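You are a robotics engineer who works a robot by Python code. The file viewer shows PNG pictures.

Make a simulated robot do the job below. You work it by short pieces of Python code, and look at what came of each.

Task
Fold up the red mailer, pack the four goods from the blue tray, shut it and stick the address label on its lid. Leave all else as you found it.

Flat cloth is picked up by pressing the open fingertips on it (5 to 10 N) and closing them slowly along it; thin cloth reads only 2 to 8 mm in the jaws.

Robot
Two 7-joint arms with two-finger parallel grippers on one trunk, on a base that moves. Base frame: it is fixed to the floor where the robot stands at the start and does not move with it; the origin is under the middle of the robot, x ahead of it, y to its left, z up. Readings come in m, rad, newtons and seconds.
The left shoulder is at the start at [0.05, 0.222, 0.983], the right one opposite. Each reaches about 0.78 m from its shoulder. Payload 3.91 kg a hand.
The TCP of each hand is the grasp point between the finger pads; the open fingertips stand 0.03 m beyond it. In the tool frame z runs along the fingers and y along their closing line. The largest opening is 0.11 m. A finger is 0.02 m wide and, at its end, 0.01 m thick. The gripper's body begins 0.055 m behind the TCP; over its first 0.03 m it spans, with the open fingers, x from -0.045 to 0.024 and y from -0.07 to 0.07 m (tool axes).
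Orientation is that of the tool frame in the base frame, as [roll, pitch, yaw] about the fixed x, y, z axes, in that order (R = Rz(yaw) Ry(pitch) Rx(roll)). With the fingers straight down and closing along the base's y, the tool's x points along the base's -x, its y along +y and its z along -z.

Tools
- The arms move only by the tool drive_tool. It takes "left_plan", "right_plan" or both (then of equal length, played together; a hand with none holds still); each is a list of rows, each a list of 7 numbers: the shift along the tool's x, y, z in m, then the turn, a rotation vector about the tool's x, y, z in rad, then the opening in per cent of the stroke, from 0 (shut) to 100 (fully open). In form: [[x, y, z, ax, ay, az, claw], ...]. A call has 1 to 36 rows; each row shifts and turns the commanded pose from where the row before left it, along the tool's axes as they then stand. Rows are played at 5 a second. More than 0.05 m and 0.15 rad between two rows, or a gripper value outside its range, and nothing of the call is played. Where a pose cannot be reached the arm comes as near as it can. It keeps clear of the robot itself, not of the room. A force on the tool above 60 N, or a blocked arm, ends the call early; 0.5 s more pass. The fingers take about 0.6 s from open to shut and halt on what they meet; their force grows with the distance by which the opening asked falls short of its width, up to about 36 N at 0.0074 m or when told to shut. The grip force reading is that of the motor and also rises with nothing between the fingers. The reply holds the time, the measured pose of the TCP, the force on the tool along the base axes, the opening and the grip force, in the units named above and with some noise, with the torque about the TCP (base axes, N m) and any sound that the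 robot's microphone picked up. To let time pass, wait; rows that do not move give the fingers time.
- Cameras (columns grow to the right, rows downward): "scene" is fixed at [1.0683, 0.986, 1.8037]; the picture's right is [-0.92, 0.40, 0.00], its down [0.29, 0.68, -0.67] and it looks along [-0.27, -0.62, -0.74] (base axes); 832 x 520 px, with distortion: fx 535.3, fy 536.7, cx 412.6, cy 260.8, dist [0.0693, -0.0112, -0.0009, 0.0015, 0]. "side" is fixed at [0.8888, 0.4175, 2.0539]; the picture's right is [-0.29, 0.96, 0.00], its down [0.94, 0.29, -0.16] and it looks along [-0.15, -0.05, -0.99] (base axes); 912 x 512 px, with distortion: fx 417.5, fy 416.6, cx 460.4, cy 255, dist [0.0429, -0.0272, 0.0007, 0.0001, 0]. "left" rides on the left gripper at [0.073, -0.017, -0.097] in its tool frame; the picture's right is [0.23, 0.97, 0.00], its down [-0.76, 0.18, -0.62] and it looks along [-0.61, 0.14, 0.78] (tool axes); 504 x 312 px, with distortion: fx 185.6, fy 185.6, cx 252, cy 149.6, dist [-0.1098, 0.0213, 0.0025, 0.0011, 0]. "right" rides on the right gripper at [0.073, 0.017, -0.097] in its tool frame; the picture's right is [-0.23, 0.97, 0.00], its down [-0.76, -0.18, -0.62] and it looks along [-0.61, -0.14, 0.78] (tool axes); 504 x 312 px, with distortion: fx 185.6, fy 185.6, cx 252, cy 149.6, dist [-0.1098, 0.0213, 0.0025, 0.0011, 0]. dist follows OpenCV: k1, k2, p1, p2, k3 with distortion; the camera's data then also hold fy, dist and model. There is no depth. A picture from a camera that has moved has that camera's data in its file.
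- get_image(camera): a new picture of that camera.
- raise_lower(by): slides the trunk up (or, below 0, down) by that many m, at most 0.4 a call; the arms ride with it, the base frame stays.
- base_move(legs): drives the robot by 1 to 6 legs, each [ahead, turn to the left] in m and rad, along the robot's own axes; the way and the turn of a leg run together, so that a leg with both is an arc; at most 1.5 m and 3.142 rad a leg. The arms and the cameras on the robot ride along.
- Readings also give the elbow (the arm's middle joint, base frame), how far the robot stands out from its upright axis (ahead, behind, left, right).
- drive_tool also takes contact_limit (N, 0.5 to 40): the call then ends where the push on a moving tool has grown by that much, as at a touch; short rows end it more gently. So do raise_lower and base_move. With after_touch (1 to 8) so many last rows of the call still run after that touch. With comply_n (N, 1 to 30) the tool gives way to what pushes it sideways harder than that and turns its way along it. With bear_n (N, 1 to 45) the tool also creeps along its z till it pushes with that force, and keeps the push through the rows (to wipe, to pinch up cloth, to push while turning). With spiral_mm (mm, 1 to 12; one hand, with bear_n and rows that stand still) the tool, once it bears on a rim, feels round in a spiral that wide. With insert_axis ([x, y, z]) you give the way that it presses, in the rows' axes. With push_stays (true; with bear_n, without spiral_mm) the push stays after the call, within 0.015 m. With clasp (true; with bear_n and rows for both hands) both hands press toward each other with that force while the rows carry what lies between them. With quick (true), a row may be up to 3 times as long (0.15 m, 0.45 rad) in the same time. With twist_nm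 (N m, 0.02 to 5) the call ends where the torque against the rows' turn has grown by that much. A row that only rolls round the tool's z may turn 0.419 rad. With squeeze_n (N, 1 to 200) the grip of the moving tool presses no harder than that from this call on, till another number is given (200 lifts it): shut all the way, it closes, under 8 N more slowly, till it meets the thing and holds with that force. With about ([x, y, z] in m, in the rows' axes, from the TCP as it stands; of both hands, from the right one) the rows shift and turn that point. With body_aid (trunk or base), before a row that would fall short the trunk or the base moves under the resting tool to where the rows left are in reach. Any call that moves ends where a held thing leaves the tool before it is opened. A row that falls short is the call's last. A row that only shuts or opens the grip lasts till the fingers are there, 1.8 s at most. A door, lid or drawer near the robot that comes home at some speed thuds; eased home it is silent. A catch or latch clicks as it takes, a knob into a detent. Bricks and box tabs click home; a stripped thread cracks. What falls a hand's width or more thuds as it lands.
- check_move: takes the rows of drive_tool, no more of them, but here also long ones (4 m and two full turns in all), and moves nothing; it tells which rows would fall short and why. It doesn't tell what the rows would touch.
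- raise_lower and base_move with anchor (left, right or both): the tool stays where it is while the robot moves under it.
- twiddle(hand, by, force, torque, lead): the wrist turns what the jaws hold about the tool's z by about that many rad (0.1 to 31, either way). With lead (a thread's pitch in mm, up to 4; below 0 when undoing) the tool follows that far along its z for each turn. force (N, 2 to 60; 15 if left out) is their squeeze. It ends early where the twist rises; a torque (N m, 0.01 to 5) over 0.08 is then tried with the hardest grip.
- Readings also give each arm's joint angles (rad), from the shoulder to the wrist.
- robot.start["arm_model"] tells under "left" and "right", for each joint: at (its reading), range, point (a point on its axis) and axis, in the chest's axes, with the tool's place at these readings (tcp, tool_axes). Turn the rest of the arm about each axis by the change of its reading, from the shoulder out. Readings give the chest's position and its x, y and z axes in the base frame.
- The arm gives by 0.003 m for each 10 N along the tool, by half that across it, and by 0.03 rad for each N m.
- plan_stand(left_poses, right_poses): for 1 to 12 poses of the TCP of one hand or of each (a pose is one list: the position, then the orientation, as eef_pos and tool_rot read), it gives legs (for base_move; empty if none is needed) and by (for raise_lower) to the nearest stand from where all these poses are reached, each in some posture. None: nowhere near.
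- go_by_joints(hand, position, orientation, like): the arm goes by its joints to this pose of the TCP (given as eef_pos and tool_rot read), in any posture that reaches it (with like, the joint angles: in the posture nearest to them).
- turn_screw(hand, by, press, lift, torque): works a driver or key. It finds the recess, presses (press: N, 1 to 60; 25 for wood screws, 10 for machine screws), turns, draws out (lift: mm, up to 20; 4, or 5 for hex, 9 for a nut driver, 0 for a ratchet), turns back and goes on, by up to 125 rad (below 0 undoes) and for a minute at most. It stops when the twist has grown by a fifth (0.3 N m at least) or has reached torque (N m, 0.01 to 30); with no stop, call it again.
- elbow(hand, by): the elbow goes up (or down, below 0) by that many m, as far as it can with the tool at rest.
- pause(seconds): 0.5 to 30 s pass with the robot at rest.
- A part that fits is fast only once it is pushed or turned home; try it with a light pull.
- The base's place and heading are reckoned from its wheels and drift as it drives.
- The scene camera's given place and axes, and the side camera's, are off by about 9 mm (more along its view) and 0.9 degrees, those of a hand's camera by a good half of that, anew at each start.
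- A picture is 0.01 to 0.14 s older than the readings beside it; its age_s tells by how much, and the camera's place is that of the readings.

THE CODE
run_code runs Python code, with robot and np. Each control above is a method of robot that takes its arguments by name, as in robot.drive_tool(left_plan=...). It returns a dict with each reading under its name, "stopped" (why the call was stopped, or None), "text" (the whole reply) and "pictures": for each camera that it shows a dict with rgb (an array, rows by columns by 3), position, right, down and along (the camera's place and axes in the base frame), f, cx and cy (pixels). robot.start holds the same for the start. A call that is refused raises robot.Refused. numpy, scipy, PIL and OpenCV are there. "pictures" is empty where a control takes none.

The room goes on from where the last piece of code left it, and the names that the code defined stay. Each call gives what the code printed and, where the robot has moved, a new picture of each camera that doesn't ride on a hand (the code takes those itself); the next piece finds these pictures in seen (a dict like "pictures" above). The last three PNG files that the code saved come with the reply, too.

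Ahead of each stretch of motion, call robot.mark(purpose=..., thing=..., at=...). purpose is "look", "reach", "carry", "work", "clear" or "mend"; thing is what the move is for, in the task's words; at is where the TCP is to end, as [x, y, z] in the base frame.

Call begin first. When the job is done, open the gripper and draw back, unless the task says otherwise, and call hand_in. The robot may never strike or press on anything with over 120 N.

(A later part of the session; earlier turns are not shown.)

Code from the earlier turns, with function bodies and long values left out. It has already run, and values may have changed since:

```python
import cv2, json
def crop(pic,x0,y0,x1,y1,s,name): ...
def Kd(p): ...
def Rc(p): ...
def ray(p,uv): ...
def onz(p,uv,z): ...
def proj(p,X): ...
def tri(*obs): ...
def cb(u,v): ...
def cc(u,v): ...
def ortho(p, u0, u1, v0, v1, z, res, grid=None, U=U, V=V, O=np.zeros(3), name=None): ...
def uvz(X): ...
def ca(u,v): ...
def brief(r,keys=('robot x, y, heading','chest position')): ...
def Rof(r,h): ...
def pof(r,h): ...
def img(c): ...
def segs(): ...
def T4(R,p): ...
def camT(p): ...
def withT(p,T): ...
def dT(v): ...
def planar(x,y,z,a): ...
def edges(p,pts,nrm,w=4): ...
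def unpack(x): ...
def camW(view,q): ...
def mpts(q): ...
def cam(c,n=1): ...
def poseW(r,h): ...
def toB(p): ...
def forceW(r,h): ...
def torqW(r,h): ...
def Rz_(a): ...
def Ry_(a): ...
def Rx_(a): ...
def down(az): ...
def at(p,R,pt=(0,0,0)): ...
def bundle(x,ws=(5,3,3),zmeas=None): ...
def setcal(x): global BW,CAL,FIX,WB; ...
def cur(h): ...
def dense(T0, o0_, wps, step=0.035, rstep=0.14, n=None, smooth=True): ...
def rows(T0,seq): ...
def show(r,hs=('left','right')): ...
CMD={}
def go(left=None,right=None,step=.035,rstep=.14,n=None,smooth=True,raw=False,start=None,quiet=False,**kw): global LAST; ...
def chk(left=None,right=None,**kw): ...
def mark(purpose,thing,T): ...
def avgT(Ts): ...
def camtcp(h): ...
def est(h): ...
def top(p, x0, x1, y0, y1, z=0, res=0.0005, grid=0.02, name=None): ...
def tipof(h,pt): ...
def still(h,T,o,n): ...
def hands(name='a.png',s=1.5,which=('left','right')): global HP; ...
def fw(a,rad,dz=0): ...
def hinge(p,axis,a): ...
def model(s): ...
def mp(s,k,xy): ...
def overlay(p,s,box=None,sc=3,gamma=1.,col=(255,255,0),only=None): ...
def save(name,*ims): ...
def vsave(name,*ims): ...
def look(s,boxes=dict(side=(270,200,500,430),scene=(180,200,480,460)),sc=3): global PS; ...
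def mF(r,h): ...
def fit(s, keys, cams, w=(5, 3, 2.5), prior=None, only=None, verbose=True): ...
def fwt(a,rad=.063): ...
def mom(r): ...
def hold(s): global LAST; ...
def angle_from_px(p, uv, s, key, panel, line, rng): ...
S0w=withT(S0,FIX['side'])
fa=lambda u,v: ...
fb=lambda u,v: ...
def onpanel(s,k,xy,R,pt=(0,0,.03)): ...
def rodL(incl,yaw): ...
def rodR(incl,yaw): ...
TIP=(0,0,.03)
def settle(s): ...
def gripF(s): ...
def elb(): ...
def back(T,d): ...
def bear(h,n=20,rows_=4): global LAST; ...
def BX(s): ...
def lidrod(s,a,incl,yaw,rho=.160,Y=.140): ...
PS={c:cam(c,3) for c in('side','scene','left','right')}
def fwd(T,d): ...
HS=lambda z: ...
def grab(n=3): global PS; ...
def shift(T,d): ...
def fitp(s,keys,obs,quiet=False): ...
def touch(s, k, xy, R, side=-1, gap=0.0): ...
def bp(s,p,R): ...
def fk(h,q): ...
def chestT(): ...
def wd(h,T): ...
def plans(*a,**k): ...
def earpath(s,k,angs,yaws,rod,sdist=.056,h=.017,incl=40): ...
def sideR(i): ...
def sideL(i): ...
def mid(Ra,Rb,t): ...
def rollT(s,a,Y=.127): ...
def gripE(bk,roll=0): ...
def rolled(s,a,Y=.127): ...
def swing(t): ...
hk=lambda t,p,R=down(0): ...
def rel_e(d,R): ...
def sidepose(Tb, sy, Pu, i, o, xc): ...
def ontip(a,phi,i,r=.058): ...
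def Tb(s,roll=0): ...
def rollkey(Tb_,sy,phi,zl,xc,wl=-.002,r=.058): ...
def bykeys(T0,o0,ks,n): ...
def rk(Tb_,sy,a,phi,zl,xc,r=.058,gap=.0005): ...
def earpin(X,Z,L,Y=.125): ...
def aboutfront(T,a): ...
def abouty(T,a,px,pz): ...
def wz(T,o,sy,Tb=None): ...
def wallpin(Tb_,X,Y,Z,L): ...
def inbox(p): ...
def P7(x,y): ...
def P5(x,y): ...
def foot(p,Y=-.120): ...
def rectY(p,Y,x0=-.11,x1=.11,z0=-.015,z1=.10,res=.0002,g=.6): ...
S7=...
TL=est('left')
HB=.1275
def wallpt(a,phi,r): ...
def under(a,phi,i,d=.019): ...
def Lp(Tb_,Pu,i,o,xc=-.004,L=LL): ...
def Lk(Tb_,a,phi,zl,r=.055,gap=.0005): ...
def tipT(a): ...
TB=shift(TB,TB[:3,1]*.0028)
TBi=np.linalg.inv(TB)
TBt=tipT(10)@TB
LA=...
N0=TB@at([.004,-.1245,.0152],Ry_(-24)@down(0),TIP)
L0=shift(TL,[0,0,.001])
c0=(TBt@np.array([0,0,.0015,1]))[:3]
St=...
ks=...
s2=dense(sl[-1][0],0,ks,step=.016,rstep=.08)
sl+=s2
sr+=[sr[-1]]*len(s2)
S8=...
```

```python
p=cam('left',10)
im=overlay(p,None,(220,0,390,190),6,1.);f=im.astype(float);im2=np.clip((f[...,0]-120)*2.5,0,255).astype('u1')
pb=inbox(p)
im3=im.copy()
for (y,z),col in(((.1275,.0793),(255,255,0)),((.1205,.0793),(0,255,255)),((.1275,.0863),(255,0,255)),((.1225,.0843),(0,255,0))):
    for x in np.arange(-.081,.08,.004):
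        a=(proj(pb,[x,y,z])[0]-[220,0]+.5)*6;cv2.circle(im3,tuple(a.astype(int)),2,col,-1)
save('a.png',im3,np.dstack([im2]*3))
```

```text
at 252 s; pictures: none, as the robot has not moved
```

View /workdir/runs/start0/a.png

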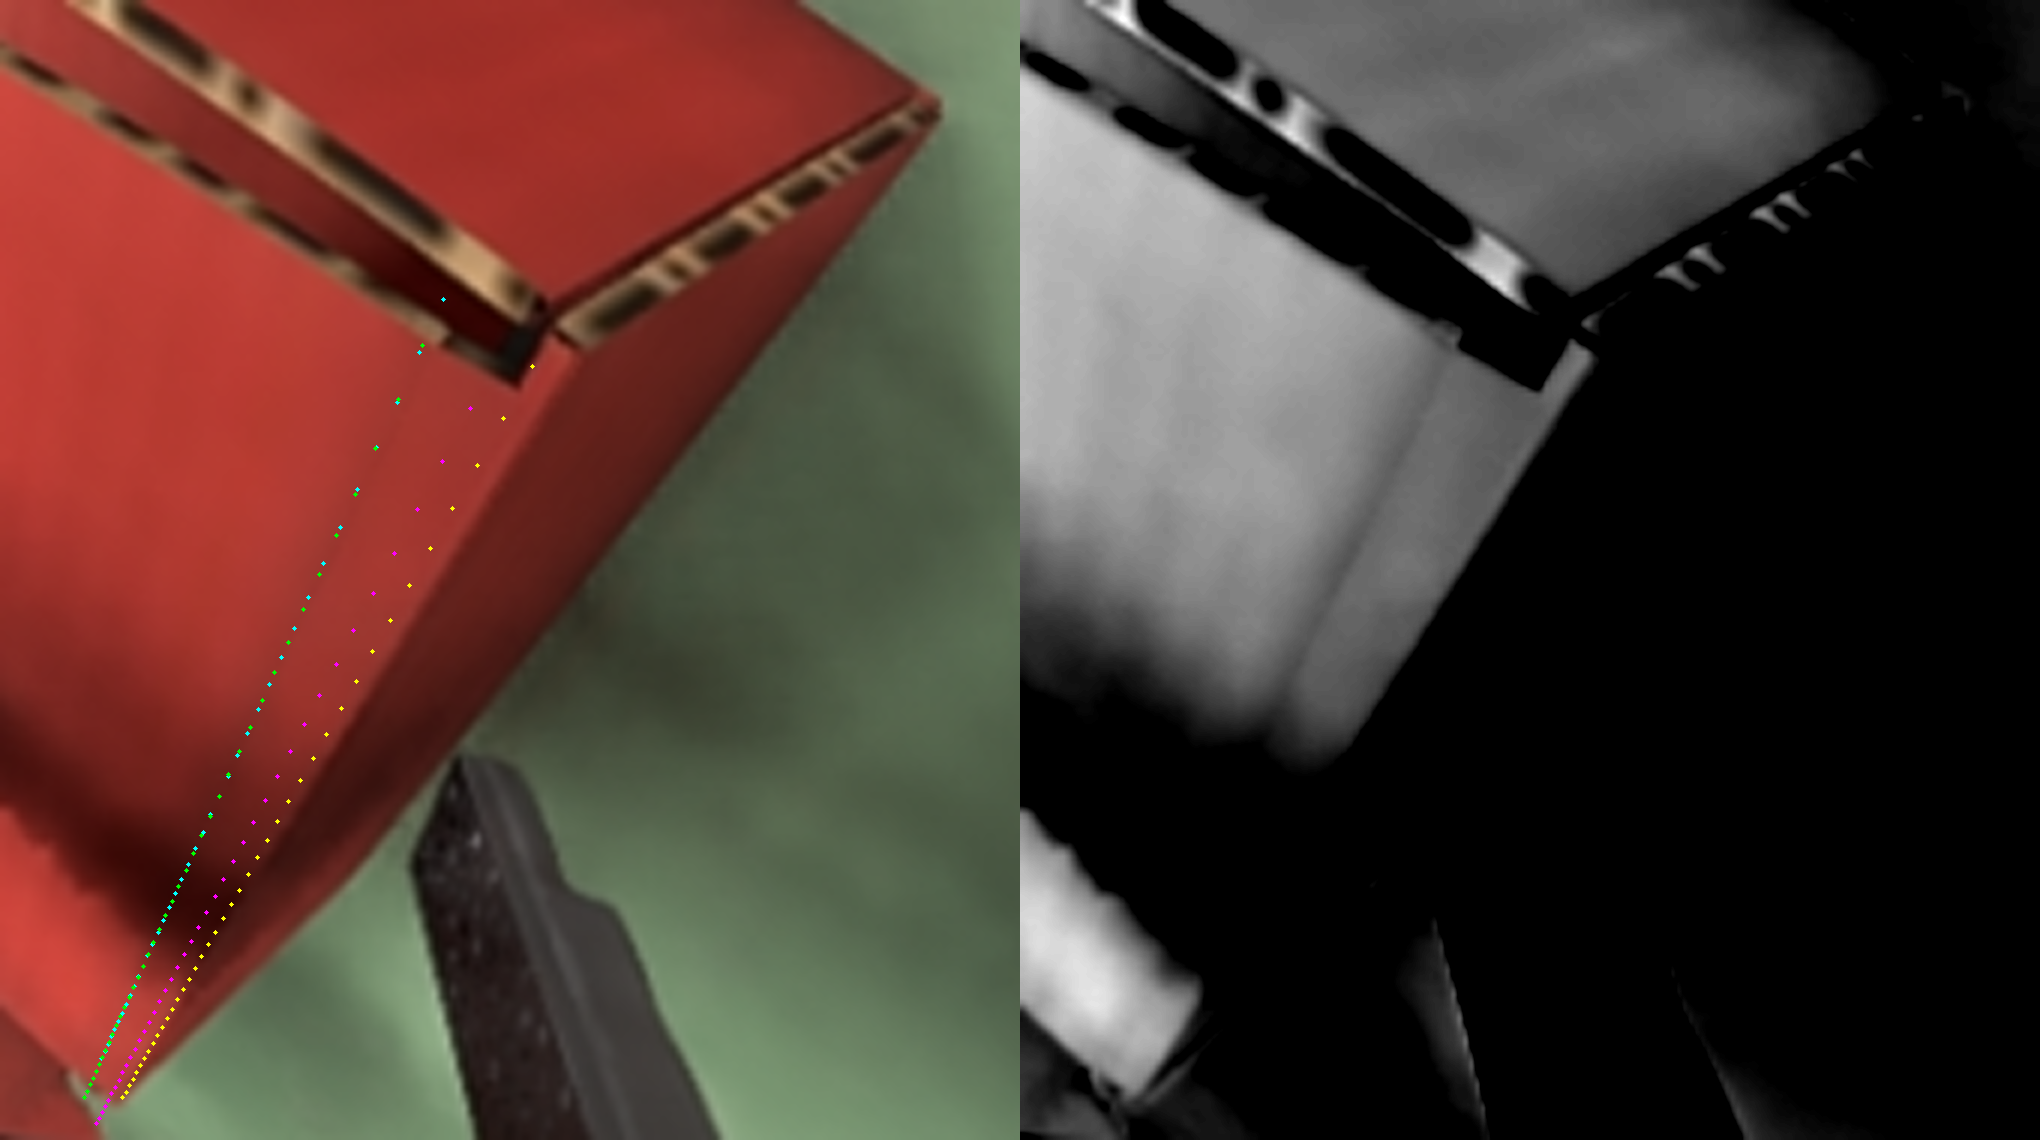

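```python
KL=[Lk(TB,a,p,z,rr) for a,p,z,rr in((88,103,.040,.048),(88,110,.038,.049),(88,117,.036,.050),(88,124,.034,.051),(88,131,.032,.052),(88,138,.030,.053),(88,145,.029,.054),(88,152,.027,.055),(88.5,159,.026,.055),(89,166,.0245,.056),(89.5,173,.023,.057))]
for k in KL: print(wz(*k,1),round(k[1],4))
QL=TB@at([.003,.1242+.003,.0235],Rx_(3)@Ry_(-25)@down(180),TIP)
mark('work','left inner wall of the red mailer',QL)
r=go(left=KL[:7],raw=True,start={'left':CMD['left']},contact_limit=18)
if not r['stopped']:
    sq=KL[7:]+dense(*KL[-1],[(QL,0)],n=2)+[(QL,0)]
    r=go(left=sq,raw=True,start={'left':CMD['left']})
    print('right F',forceW(r,'right'),(TBi@cur('left')@np.array([0,0,.03,1]))[:3])
    c=grab(4);vsave('a.png',rectY(inbox(PS['right']),.120))
```

```text
([(np.float64(0.0033), np.float64(-0.0055), np.float64(0.0428)), (np.float64(0.0033), np.float64(0.0476), np.float64(0.0787))], 48.7) 0.0641
([(np.float64(0.0033), np.float64(-0.0053), np.float64(0.0409)), (np.float64(0.0033), np.float64(0.0476), np.float64(0.0725))], 51.1) 0.0616
([(np.float64(0.0033), np.float64(-0.0051), np.float64(0.039)), (np.float64(0.0033), np.float64(0.0469), np.float64(0.0662))], 53.4) 0.0587
([(np.float64(0.0033), np.float64(-0.0048), np.float64(0.0371)), (np.float64(0.0033), np.float64(0.0454), np.float64(0.0599))], 55.6) 0.0552
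([(np.float64(0.0033), np.float64(-0.0046), np.float64(0.0351)), (np.float64(0.0033), np.float64(0.043), np.float64(0.0538))], 57.6) 0.0512
([(np.float64(0.0033), np.float64(-0.0044), np.float64(0.0332)), (np.float64(0.0033), np.float64(0.0399), np.float64(0.048))], 59.3) 0.0467
([(np.float64(0.0033), np.float64(-0.0041), np.float64(0.0323)), (np.float64(0.0033), np.float64(0.0361), np.float64(0.0425))], 61.4) 0.0415
([(np.float64(0.0033), np.float64(-0.0039), np.float64(0.0303)), (np.float64(0.0033), np.float64(0.0315), np.float64(0.0375))], 62.6) 0.0361
([(np.float64(0.0033), np.float64(-0.0034), np.float64(0.0293)), (np.float64(0.0033), np.float64(0.0261), np.float64(0.0338))], 63.7) 0.0298
([(np.float64(0.0033), np.float64(-0.003), np.float64(0.0279)), (np.float64(0.0033), np.float64(0.0205), np.float64(0.0299))], 64.6) 0.0236
([(np.float64(0.0033), np.float64(-0.0026), np.float64(0.0264)), (np.float64(0.0033), np.float64(0.0144), np.float64(0.0268))], 65.0) 0.017
t 254.2 stopped: None {"left joints allow a turn about the tool's z of": [2.269, -5.411], 'stops so far': '1, the hardest at 62 N'}
  left p [-0.0082  0.0998  0.0642] z [ 0.444 -0.193 -0.875] F [-0.1 -1.1  2.1] M [-0.09  0.06  0.01] op 0.042 0.8 q [ 1.39  0.86 -1.8   2.31 -2.39  1.18 -1.37] 
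   err left [0.4818 0.8641 0.4136] mm 0.41 deg; rows 7
t 255.9 stopped: None {"left joints allow a turn about the tool's z of": [2.094, -5.061], 'stops so far': '1, the hardest at 62 N'}
  left p [-0.0076  0.0993  0.0634] z [ 0.441  0.021 -0.897] F [  0.8 -10.1  20.5] M [-1.68 -0.21 -0.19] op 0.023 33.2 q [ 1.44  0.69 -1.83  2.26 -2.33  1.43 -1.38] 
   err left [ 1.9603 -7.6408 12.7066] mm 3.86 deg; rows 7
right F [2.6574 1.326  7.6   ] [0.0049 0.1176 0.0364]
at 256 s; pictures: scene, side, a.png
```

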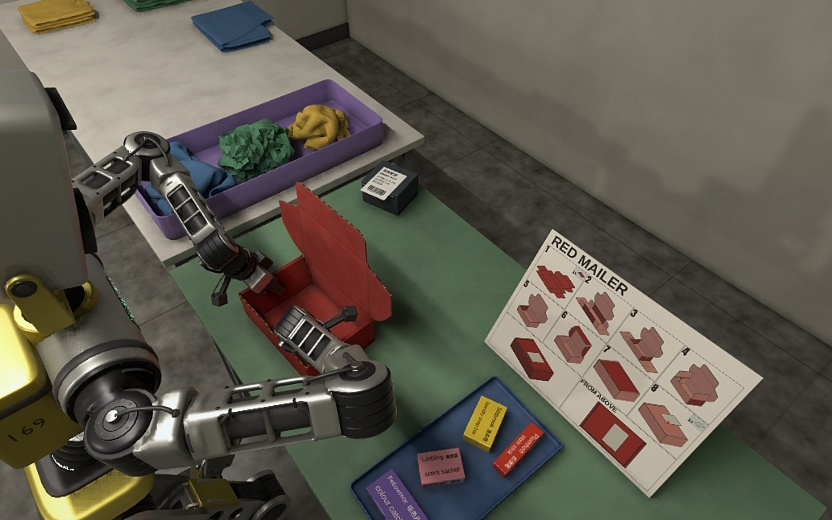

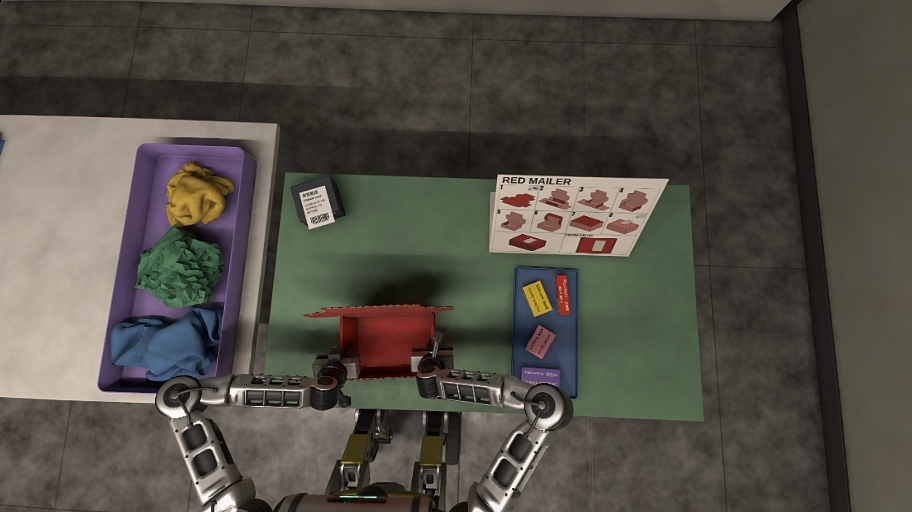

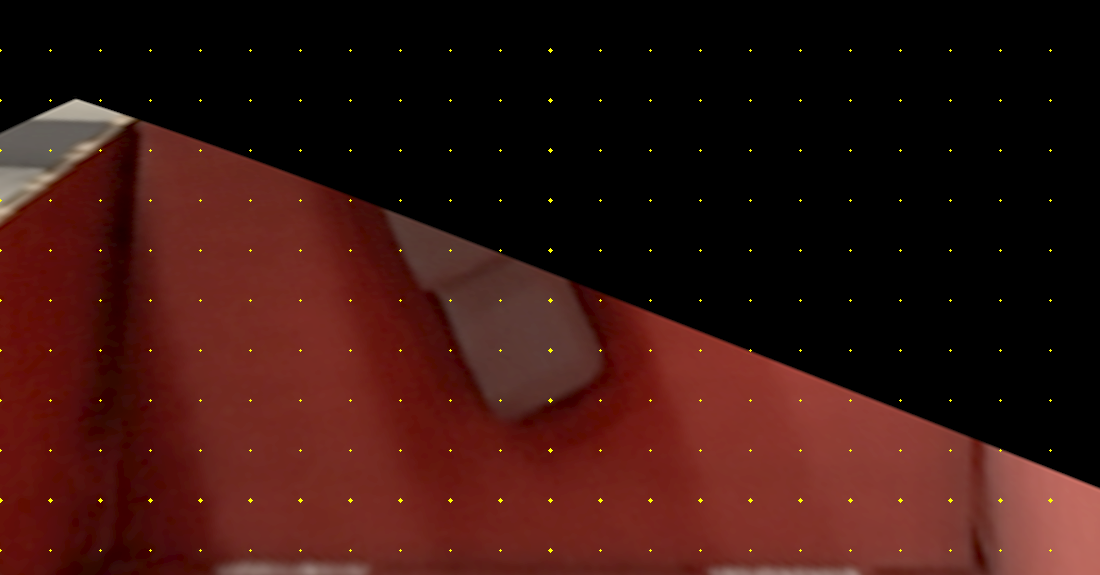

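```python
c=grab(8)
save('a.png',overlay(PS['left'],None,None,3.5,.8))
save('b.png',overlay(PS['right'],None,(0,60,200,312),4,.6),overlay(PS['scene'],None,(230,255,320,335),10,.7))
pr=inbox(PS['right']);print(wz(est('left'),.023,1))
```

```text
([(np.float64(0.005), np.float64(-0.0024), np.float64(0.036)), (np.float64(0.0047), np.float64(0.0206), np.float64(0.0362))], 63.9)
at 256 s; pictures: a.png, b.png
```

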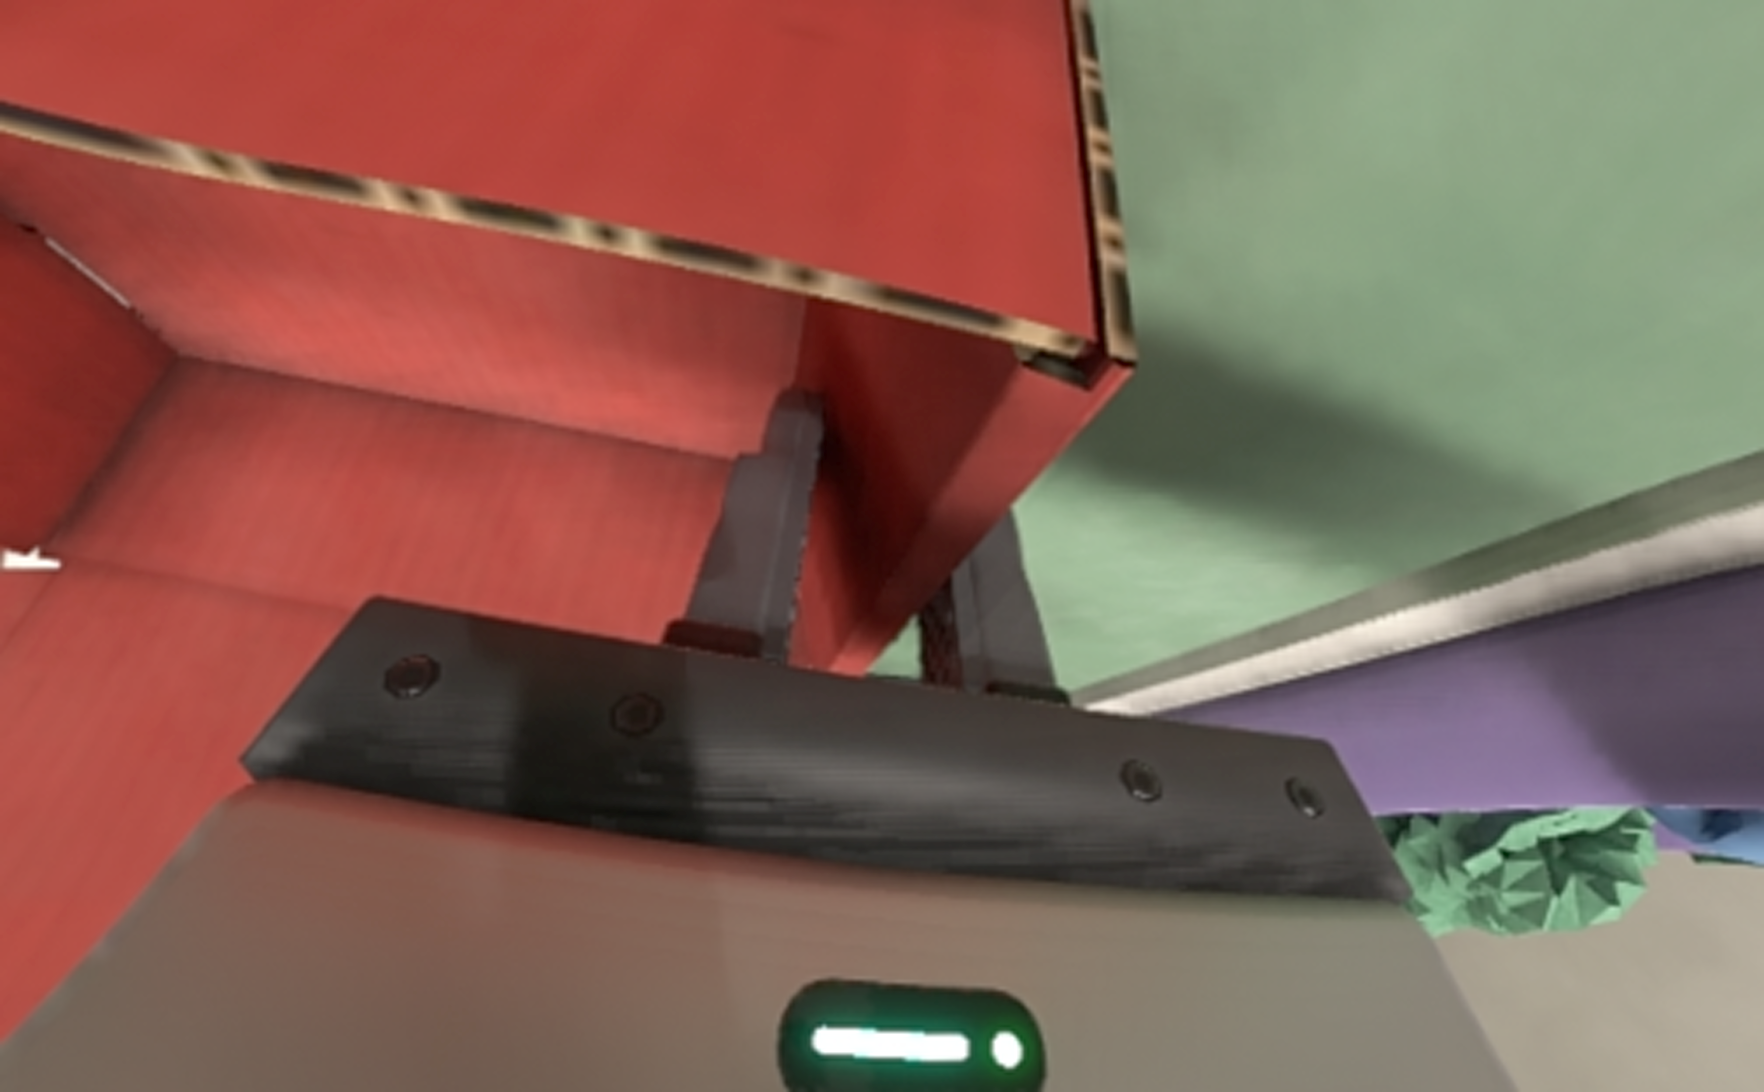

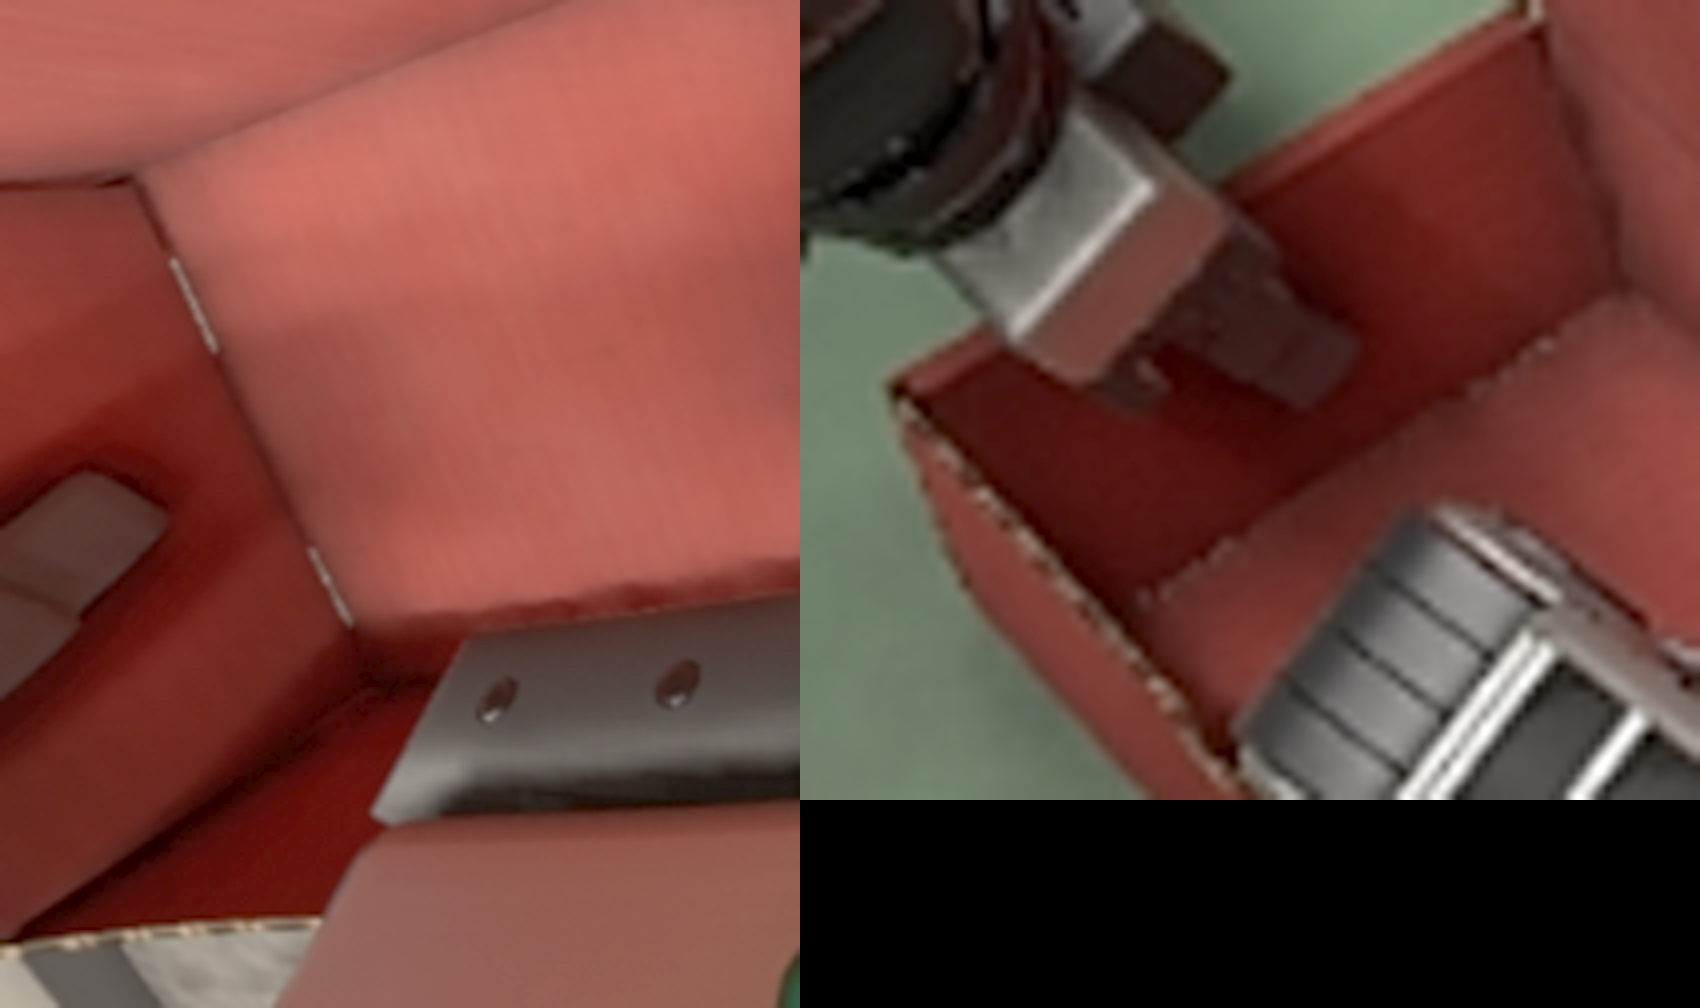

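```python
def LQ(wc,z,t=0): return TB@at([.003,HB-wc,z],Rx_(t)@Ry_(-25)@down(180),TIP)
mark('mend','left inner wall of the red mailer',LQ(.0005,.022,3))
sq=[(LQ(.012,.026),.036),(LQ(.0145,.021),.036),(LQ(.011,.021),.033),(LQ(.0075,.0213,.5),.025),(LQ(.004,.0216,1.5),.017),(LQ(.001,.022,2.5),.009),(LQ(.0003,.022,3),0),(LQ(.0003,.022,3),0)]
r=go(left=sq,raw=True,start={'left':CMD['left']})
print('right F',forceW(r,'right'),(TBi@cur('left')@np.array([0,0,.03,1]))[:3])
```

```text
t 257.9 stopped: None {"left joints allow a turn about the tool's z of": [2.094, -5.061], 'stops so far': '1, the hardest at 62 N'}
  left p [-0.0089  0.1065  0.0528] z [ 0.424  0.043 -0.905] F [-2.7 -0.9  5.7] M [-0.85 -0.21 -0.37] op 0.0091 36.1 q [ 1.42  0.69 -1.85  2.25 -2.34  1.44 -1.4 ] 
   err left [ 0.6695 -0.4614  3.6066] mm 2.24 deg; rows 8
right F [ 0.8536 -0.2853  7.2   ] [0.0037 0.1255 0.0256]
at 258 s; pictures: scene, side
```

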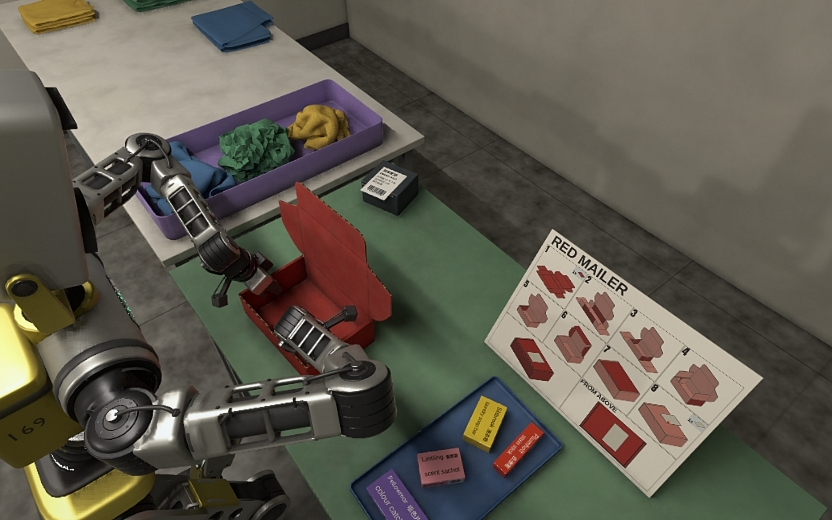

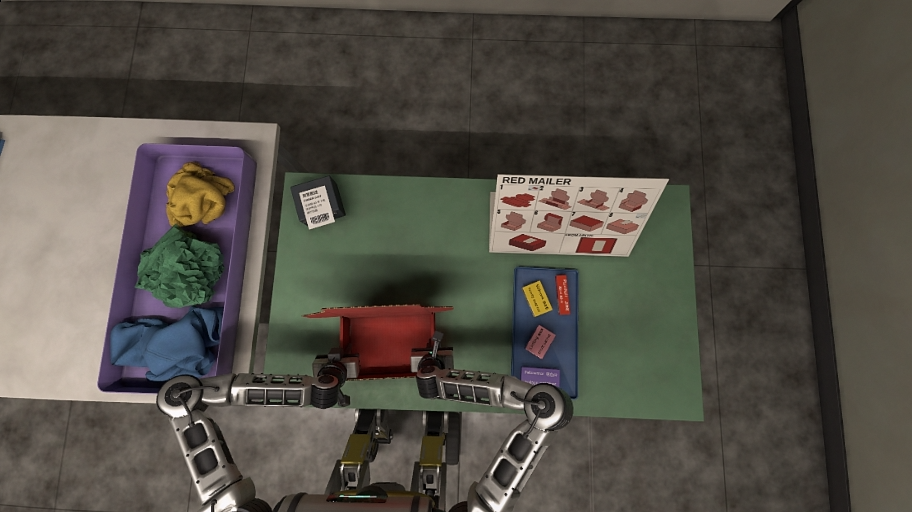

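```python
Q=CMD['left']
mark('work','left inner wall tabs of the red mailer',shift(Q,[0,0,-.007]))
sq=[(shift(Q,[0,0,-d]),0) for d in (.002,.007,.012,.016,.020)]
r=go(left=sq,raw=True,start={'left':Q},squeeze_n=10)
print('right F',forceW(r,'right'),(TBi@cur('left')@np.array([0,0,.03,1]))[:3])
c=grab(8)
save('a.png',overlay(PS['left'],None,(0,30,100,180),6,.7),overlay(PS['right'],None,(0,80,130,260),5,.6))
```

```text
t 259.4 stopped: None {"left joints allow a turn about the tool's z of": [2.094, -5.061], 'heard': 'click, click', 'stops so far': '1, the hardest at 62 N'}
  left p [-0.0093  0.1069  0.0387] z [ 0.416  0.053 -0.908] F [-2.6  3.2 23.3] M [-0.75  0.42 -0.3 ] op 0.0101 8.6 q [ 1.4   0.68 -1.87  2.22 -2.36  1.42 -1.4 ] 
   err left [ 0.2904 -0.0184  9.5066] mm 1.66 deg; rows 5
right F [3.4156 0.44   8.    ] [0.0032 0.1263 0.0114]
at 259 s; pictures: scene, side, a.png
```

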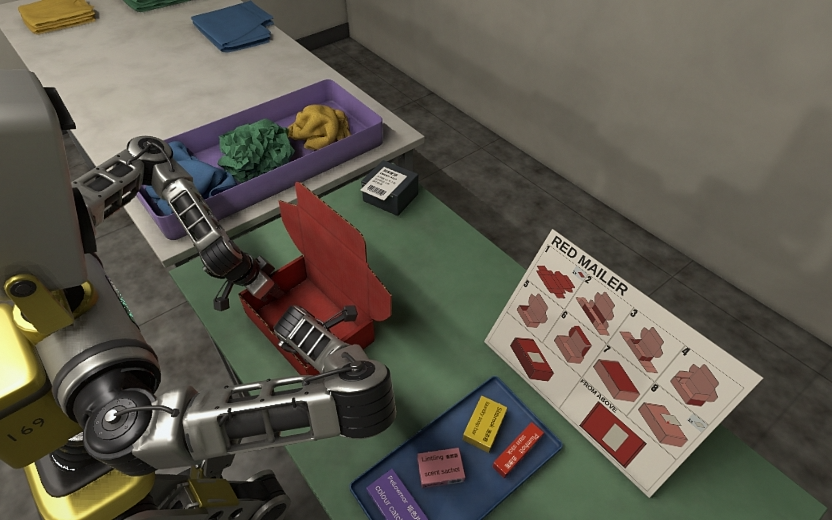

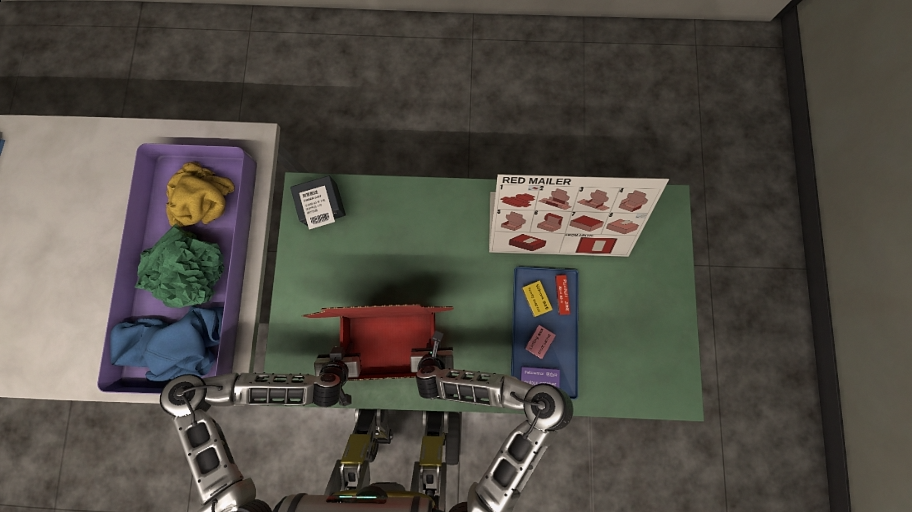

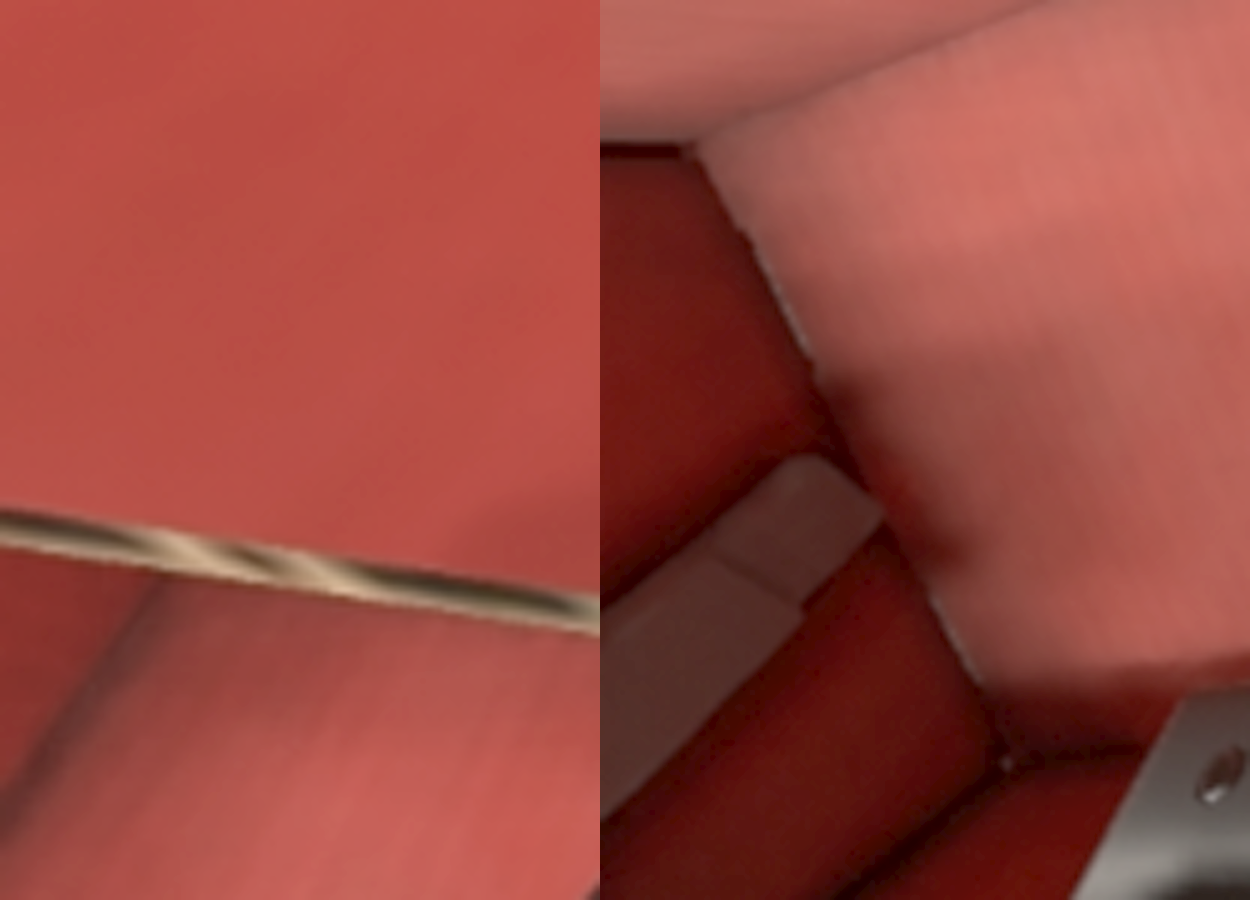

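```python
c=grab(12)
save('a.png',overlay(PS['side'],None,(505,260,590,400),7,.8),overlay(S0w['side'] if isinstance(S0w,dict) and 'side' in S0w else S0w,None,(505,260,590,400),7,.8))
save('b.png',overlay(PS['scene'],None,(340,370,570,520),7,.8))
```

```text
at 259 s; pictures: a.png, b.png
```

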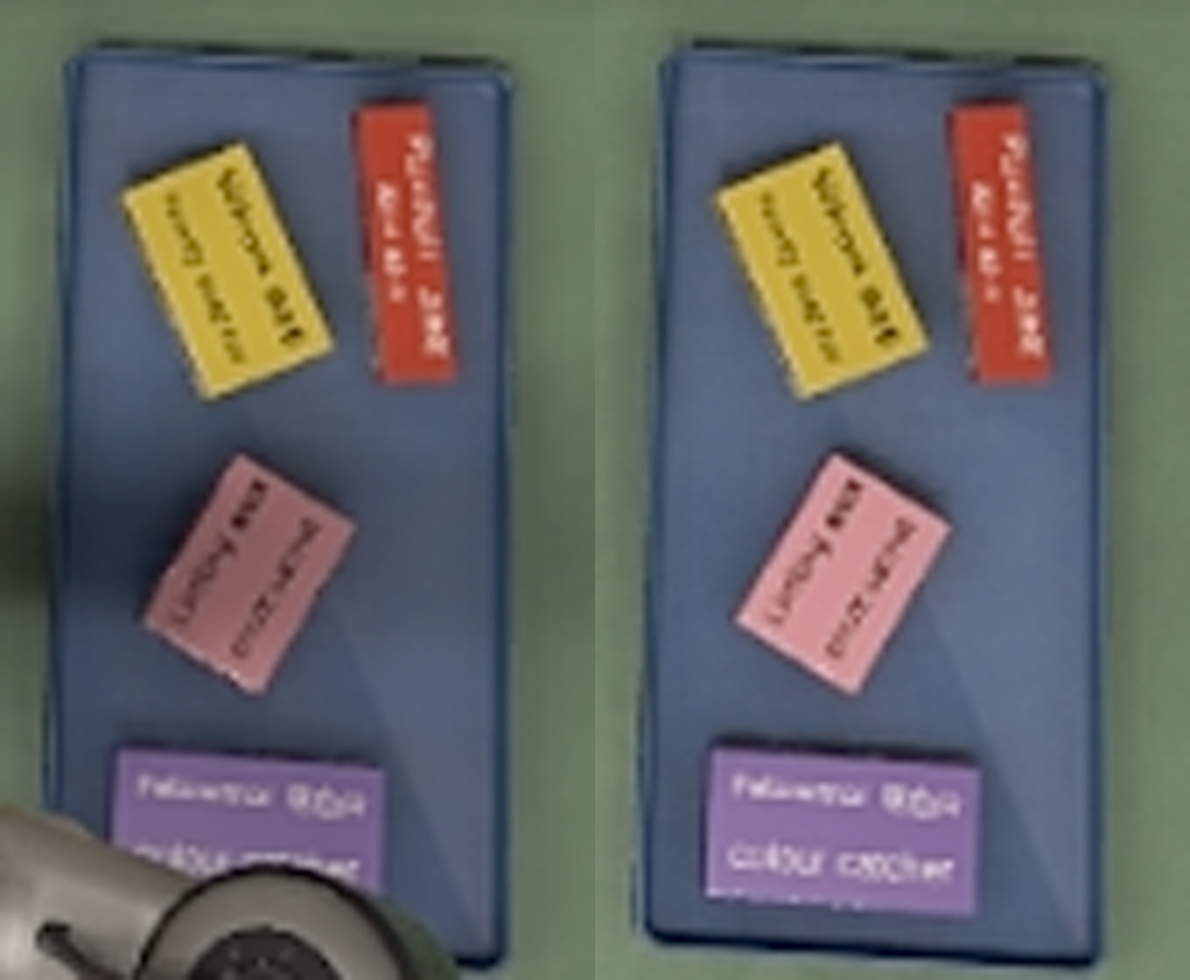

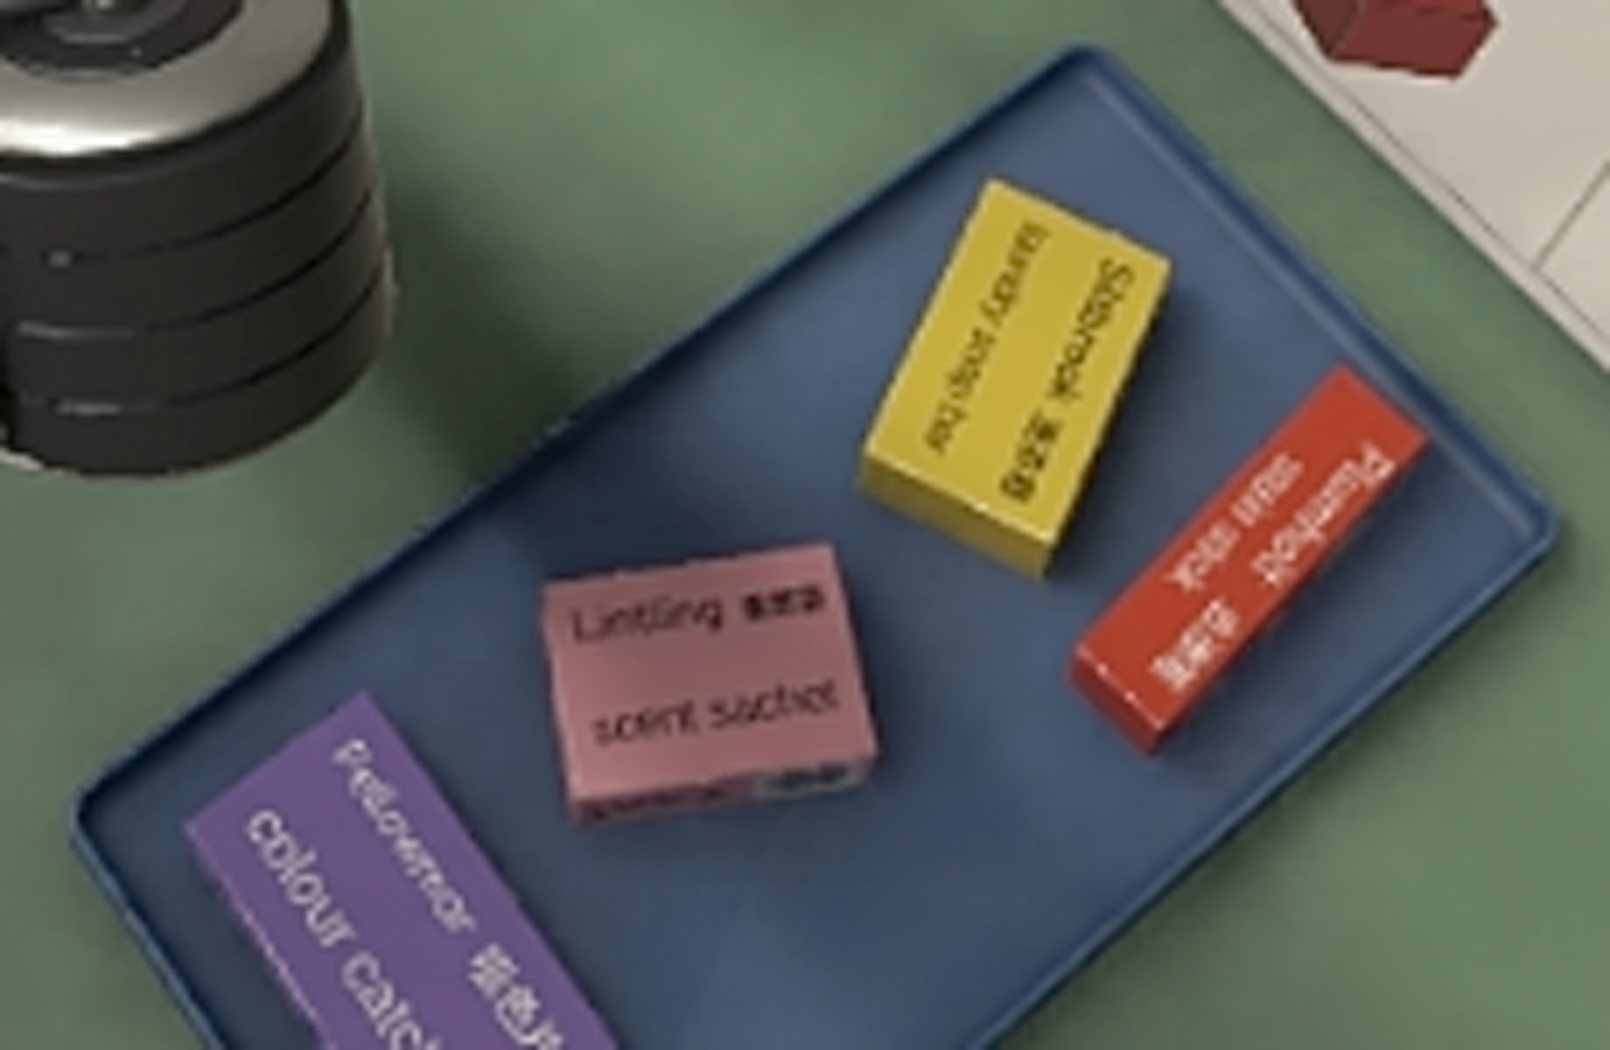

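```python
sd=lambda x,y:(505+(x+.5)/7-.5,260+(y+.5)/7-.5)
sc_=lambda x,y:(340+(x+.5)/7-.5,370+(y+.5)/7-.5)
G={'yellow':[((122,190),(990,177)),((243,142),(1170,259)),((333,350),(1047,540)),((208,400),(862,455))],
'red':[((358,105),(1341,364)),((430,99),(1430,437)),((458,380),(1160,730)),((384,384),(1072,652))],
'pink':[((240,452),(832,541)),((356,525),(879,751)),((259,696),(574,798)),((143,622),(541,585))],
'purple':[((118,747),(362,690)),((386,768),None),((381,916),None),((112,897),(186,823))]}
GD={}
for k,v in G.items():
    P=[tri((PS['side'],sd(*a)),(PS['scene'],sc_(*b))) for a,b in v if b]
    z=np.mean([p[0][2] for p in P]);print(k,[(p[0].round(4),round(p[1],4)) for p in P])
    Q=np.array([onz(PS['side'],sd(*a),z) for a,b in v]);cen=Q.mean(0)
    e1=(Q[1]-Q[0]+Q[2]-Q[3])/2;e2=(Q[3]-Q[0]+Q[2]-Q[1])/2
    L,Wd=(e1,e2) if np.linalg.norm(e1)>np.linalg.norm(e2) else (e2,e1)
    az=(np.degrees(np.arctan2(L[1],L[0]))+90)%180-90
    GD[k]=dict(c=cen,L=np.linalg.norm(L),W=np.linalg.norm(Wd),az=az);print('   ',cen.round(4),round(np.linalg.norm(L),4),round(np.linalg.norm(Wd),4),round(az,1))
# heights from the upright edges in the scene picture
for k,t,b in(('yellow',(1047,540),(1043,578)),('yellow',(862,455),(860,490)),('red',(1160,730),(1150,757)),('pink',(574,798),(580,828)),('pink',(879,751),(877,783))):
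    X=onz(PS['scene'],sc_(*t),GD[k]['c'][2]);hs=np.arange(0,.07,.0005);d=[np.linalg.norm(proj(PS['scene'],X-[0,0,h])[0]-sc_(*b)) for h in hs];print(k,'height',hs[np.argmin(d)],round(min(d),2))
for a,b in(((70,55),(1082,42)),((508,72),(1558,520)),((52,940),(72,815))): print('tray',tri((PS['side'],sd(*a)),(PS['scene'],sc_(*b))))
```

```text
yellow [(array([ 0.189 , -0.3958,  0.0259]), np.float64(0.0006)), (array([ 0.2107, -0.4459,  0.0274]), np.float64(0.0007)), (array([ 0.1255, -0.4826,  0.031 ]), np.float64(0.0005)), (array([ 0.104 , -0.4328,  0.0251]), np.float64(0.0004))]
    [ 0.1576 -0.4395  0.0273] 0.093 0.0556 23.3
red [(array([ 0.2287, -0.4954,  0.0207]), np.float64(0.0009)), (array([ 0.2319, -0.5251,  0.0219]), np.float64(0.0013)), (array([ 0.1152, -0.535 ,  0.0265]), np.float64(0.0006)), (array([ 0.1128, -0.5057,  0.0222]), np.float64(0.0002))]
    [ 0.1727 -0.5158  0.0228] 0.1171 0.0306 5.1
pink [(array([ 0.0826, -0.4456,  0.0247]), np.float64(0.0005)), (array([ 0.055 , -0.4933,  0.0247]), np.float64(0.0001)), (array([-0.0144, -0.4535,  0.0258]), np.float64(0.0002)), (array([ 0.0132, -0.4062,  0.0261]), np.float64(0.0002))]
    [ 0.0341 -0.4497  0.0253] 0.0803 0.0549 -29.6
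purple [(array([-0.0381, -0.3968,  0.0195]), np.float64(0.0009)), (array([-0.095 , -0.3952,  0.0225]), np.float64(0.0006))]
    [-0.0683 -0.4503  0.021 ] 0.1085 0.0582 88.0
yellow height 0.024 0.8
yellow height 0.022 0.53
red height 0.019 0.13
pink height 0.021 1.04
pink height 0.021500000000000002 0.6
tray (array([ 0.2478, -0.3757,  0.0102]), np.float64(0.00010627259799937266))
tray (array([ 0.2457, -0.5603,  0.0132]), np.float64(0.0013701032096048653))
tray (array([-0.1146, -0.3722,  0.0123]), np.float64(1.7242781945040045e-05))
at 259 s; pictures: none, as the robot has not moved
```

```python
def flatpin(s,k,xy,beta,sy):
    T=model(s)[k][0];b=np.radians(beta);z=np.array([-np.sin(b),-sy*np.cos(b),0]);x=np.array([np.cos(b),-sy*np.sin(b),0])
    return T@at([xy[0],sy*xy[1],0],np.c_[x,np.cross(z,x),z],TIP)
def tuckpin(s,sy=1): return flatpin(s,'tuck',(.325+.040,.090),15,sy)
def wingpin(s,sy): return flatpin(s,'wingL' if sy>0 else 'wingR',(.1615+.112,.117+.046),45,sy)
def boxat(x,y=-.02,yaw=0,**k): return dict(dict(x=x,y=y,yaw=yaw,front=89,back=89,lid=-1.5,tuck=0,wingL=4,wingR=0,earFL=90,earFR=90,earBL=90,earBR=90,outL=90,outR=90,inL=180,inR=180),**k)
TL=est('left');TR=est('right')
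for x in (.10,):
    s=boxat(x);D=BX(s)@TBi
    wl=[(D@TL,0),(shift(back(D@TL,.09),[0,0,.01]),0),(shift(back(tuckpin(s),.05),[-.06,.02,-.03]),0),(back(tuckpin(s),.045),0),(tuckpin(s),0)]+[(tuckpin(dict(s,tuck=a)),0) for a in(40,80,118)]+[(back(tuckpin(dict(s,tuck=100)),.05),0),(back(wingpin(s,1),.05),0),(wingpin(s,1),0)]
    fold=[(30,0),(60,5),(85,14),(97,26),(97,38),(97,50)]
    wl+=[(wingpin(dict(s,wingL=a,lid=b),1),0) for a,b in fold];wl+=[(back(wl[-1][0],.04),0)]
    wr=[(D@TR,0),(shift(back(D@TR,.09),[0,0,.01]),0),(at([.1,-.3,.15],down(90),TIP),0),(at([.1,-.1,.12],down(180),TIP),0),(at([.1,-.22,.2],mid(down(180),wingpin(s,-1)[:3,:3],.6),TIP),0),(back(wingpin(s,-1),.05),0),(wingpin(s,-1),0)]+[(wingpin(dict(s,wingR=a,lid=b),-1),0) for a,b in fold];wr+=[(back(wr[-1][0],.04),0)]
    print(x,[round(wd('left',T),3) for T,_ in wl]);print([round(wd('right',T),3) for T,_ in wr])
    print([(T[:3,3]-.19*T[:3,2]).round(2) for T,_ in wl[-3:]])
    for h,w,T0 in(('left',wl,TL),('right',wr,TR)):
        try: print(robot.check_move(**{h+'_plan':rows(T0,w)})['text'])
        except Exception as e: print(h,e)
```

```text
0.1 [0.383, 0.329, 0.498, 0.55, 0.541, 0.479, 0.449, 0.469, 0.453, 0.539, 0.53, 0.434, 0.331, 0.285, 0.28, 0.289, 0.325, 0.307]
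[0.384, 0.333, 0.443, 0.46, 0.487, 0.555, 0.544, 0.433, 0.33, 0.284, 0.279, 0.288, 0.324, 0.306]
[array([-0.13,  0.07,  0.17]), array([-0.15,  0.07,  0.1 ]), array([-0.19,  0.07,  0.1 ])]
left hand would fall short: row 8, 17, 18 (row 8: joint 7 at its end (1 is at the shoulder); short by 0.006 m and 0.122 rad; another posture of the arm reaches the last pose; with body_aid the robot looks for a place from which the rows are in reach)
right hand would fall short: row 12, 13, 14 (row 12: joint 3, 5 at its end (1 is at the shoulder); short by 0.003 m and 0.017 rad; another posture of the arm reaches the last pose; with body_aid the robot looks for a place from which the rows are in reach)
at 259 s; pictures: scene, side
```

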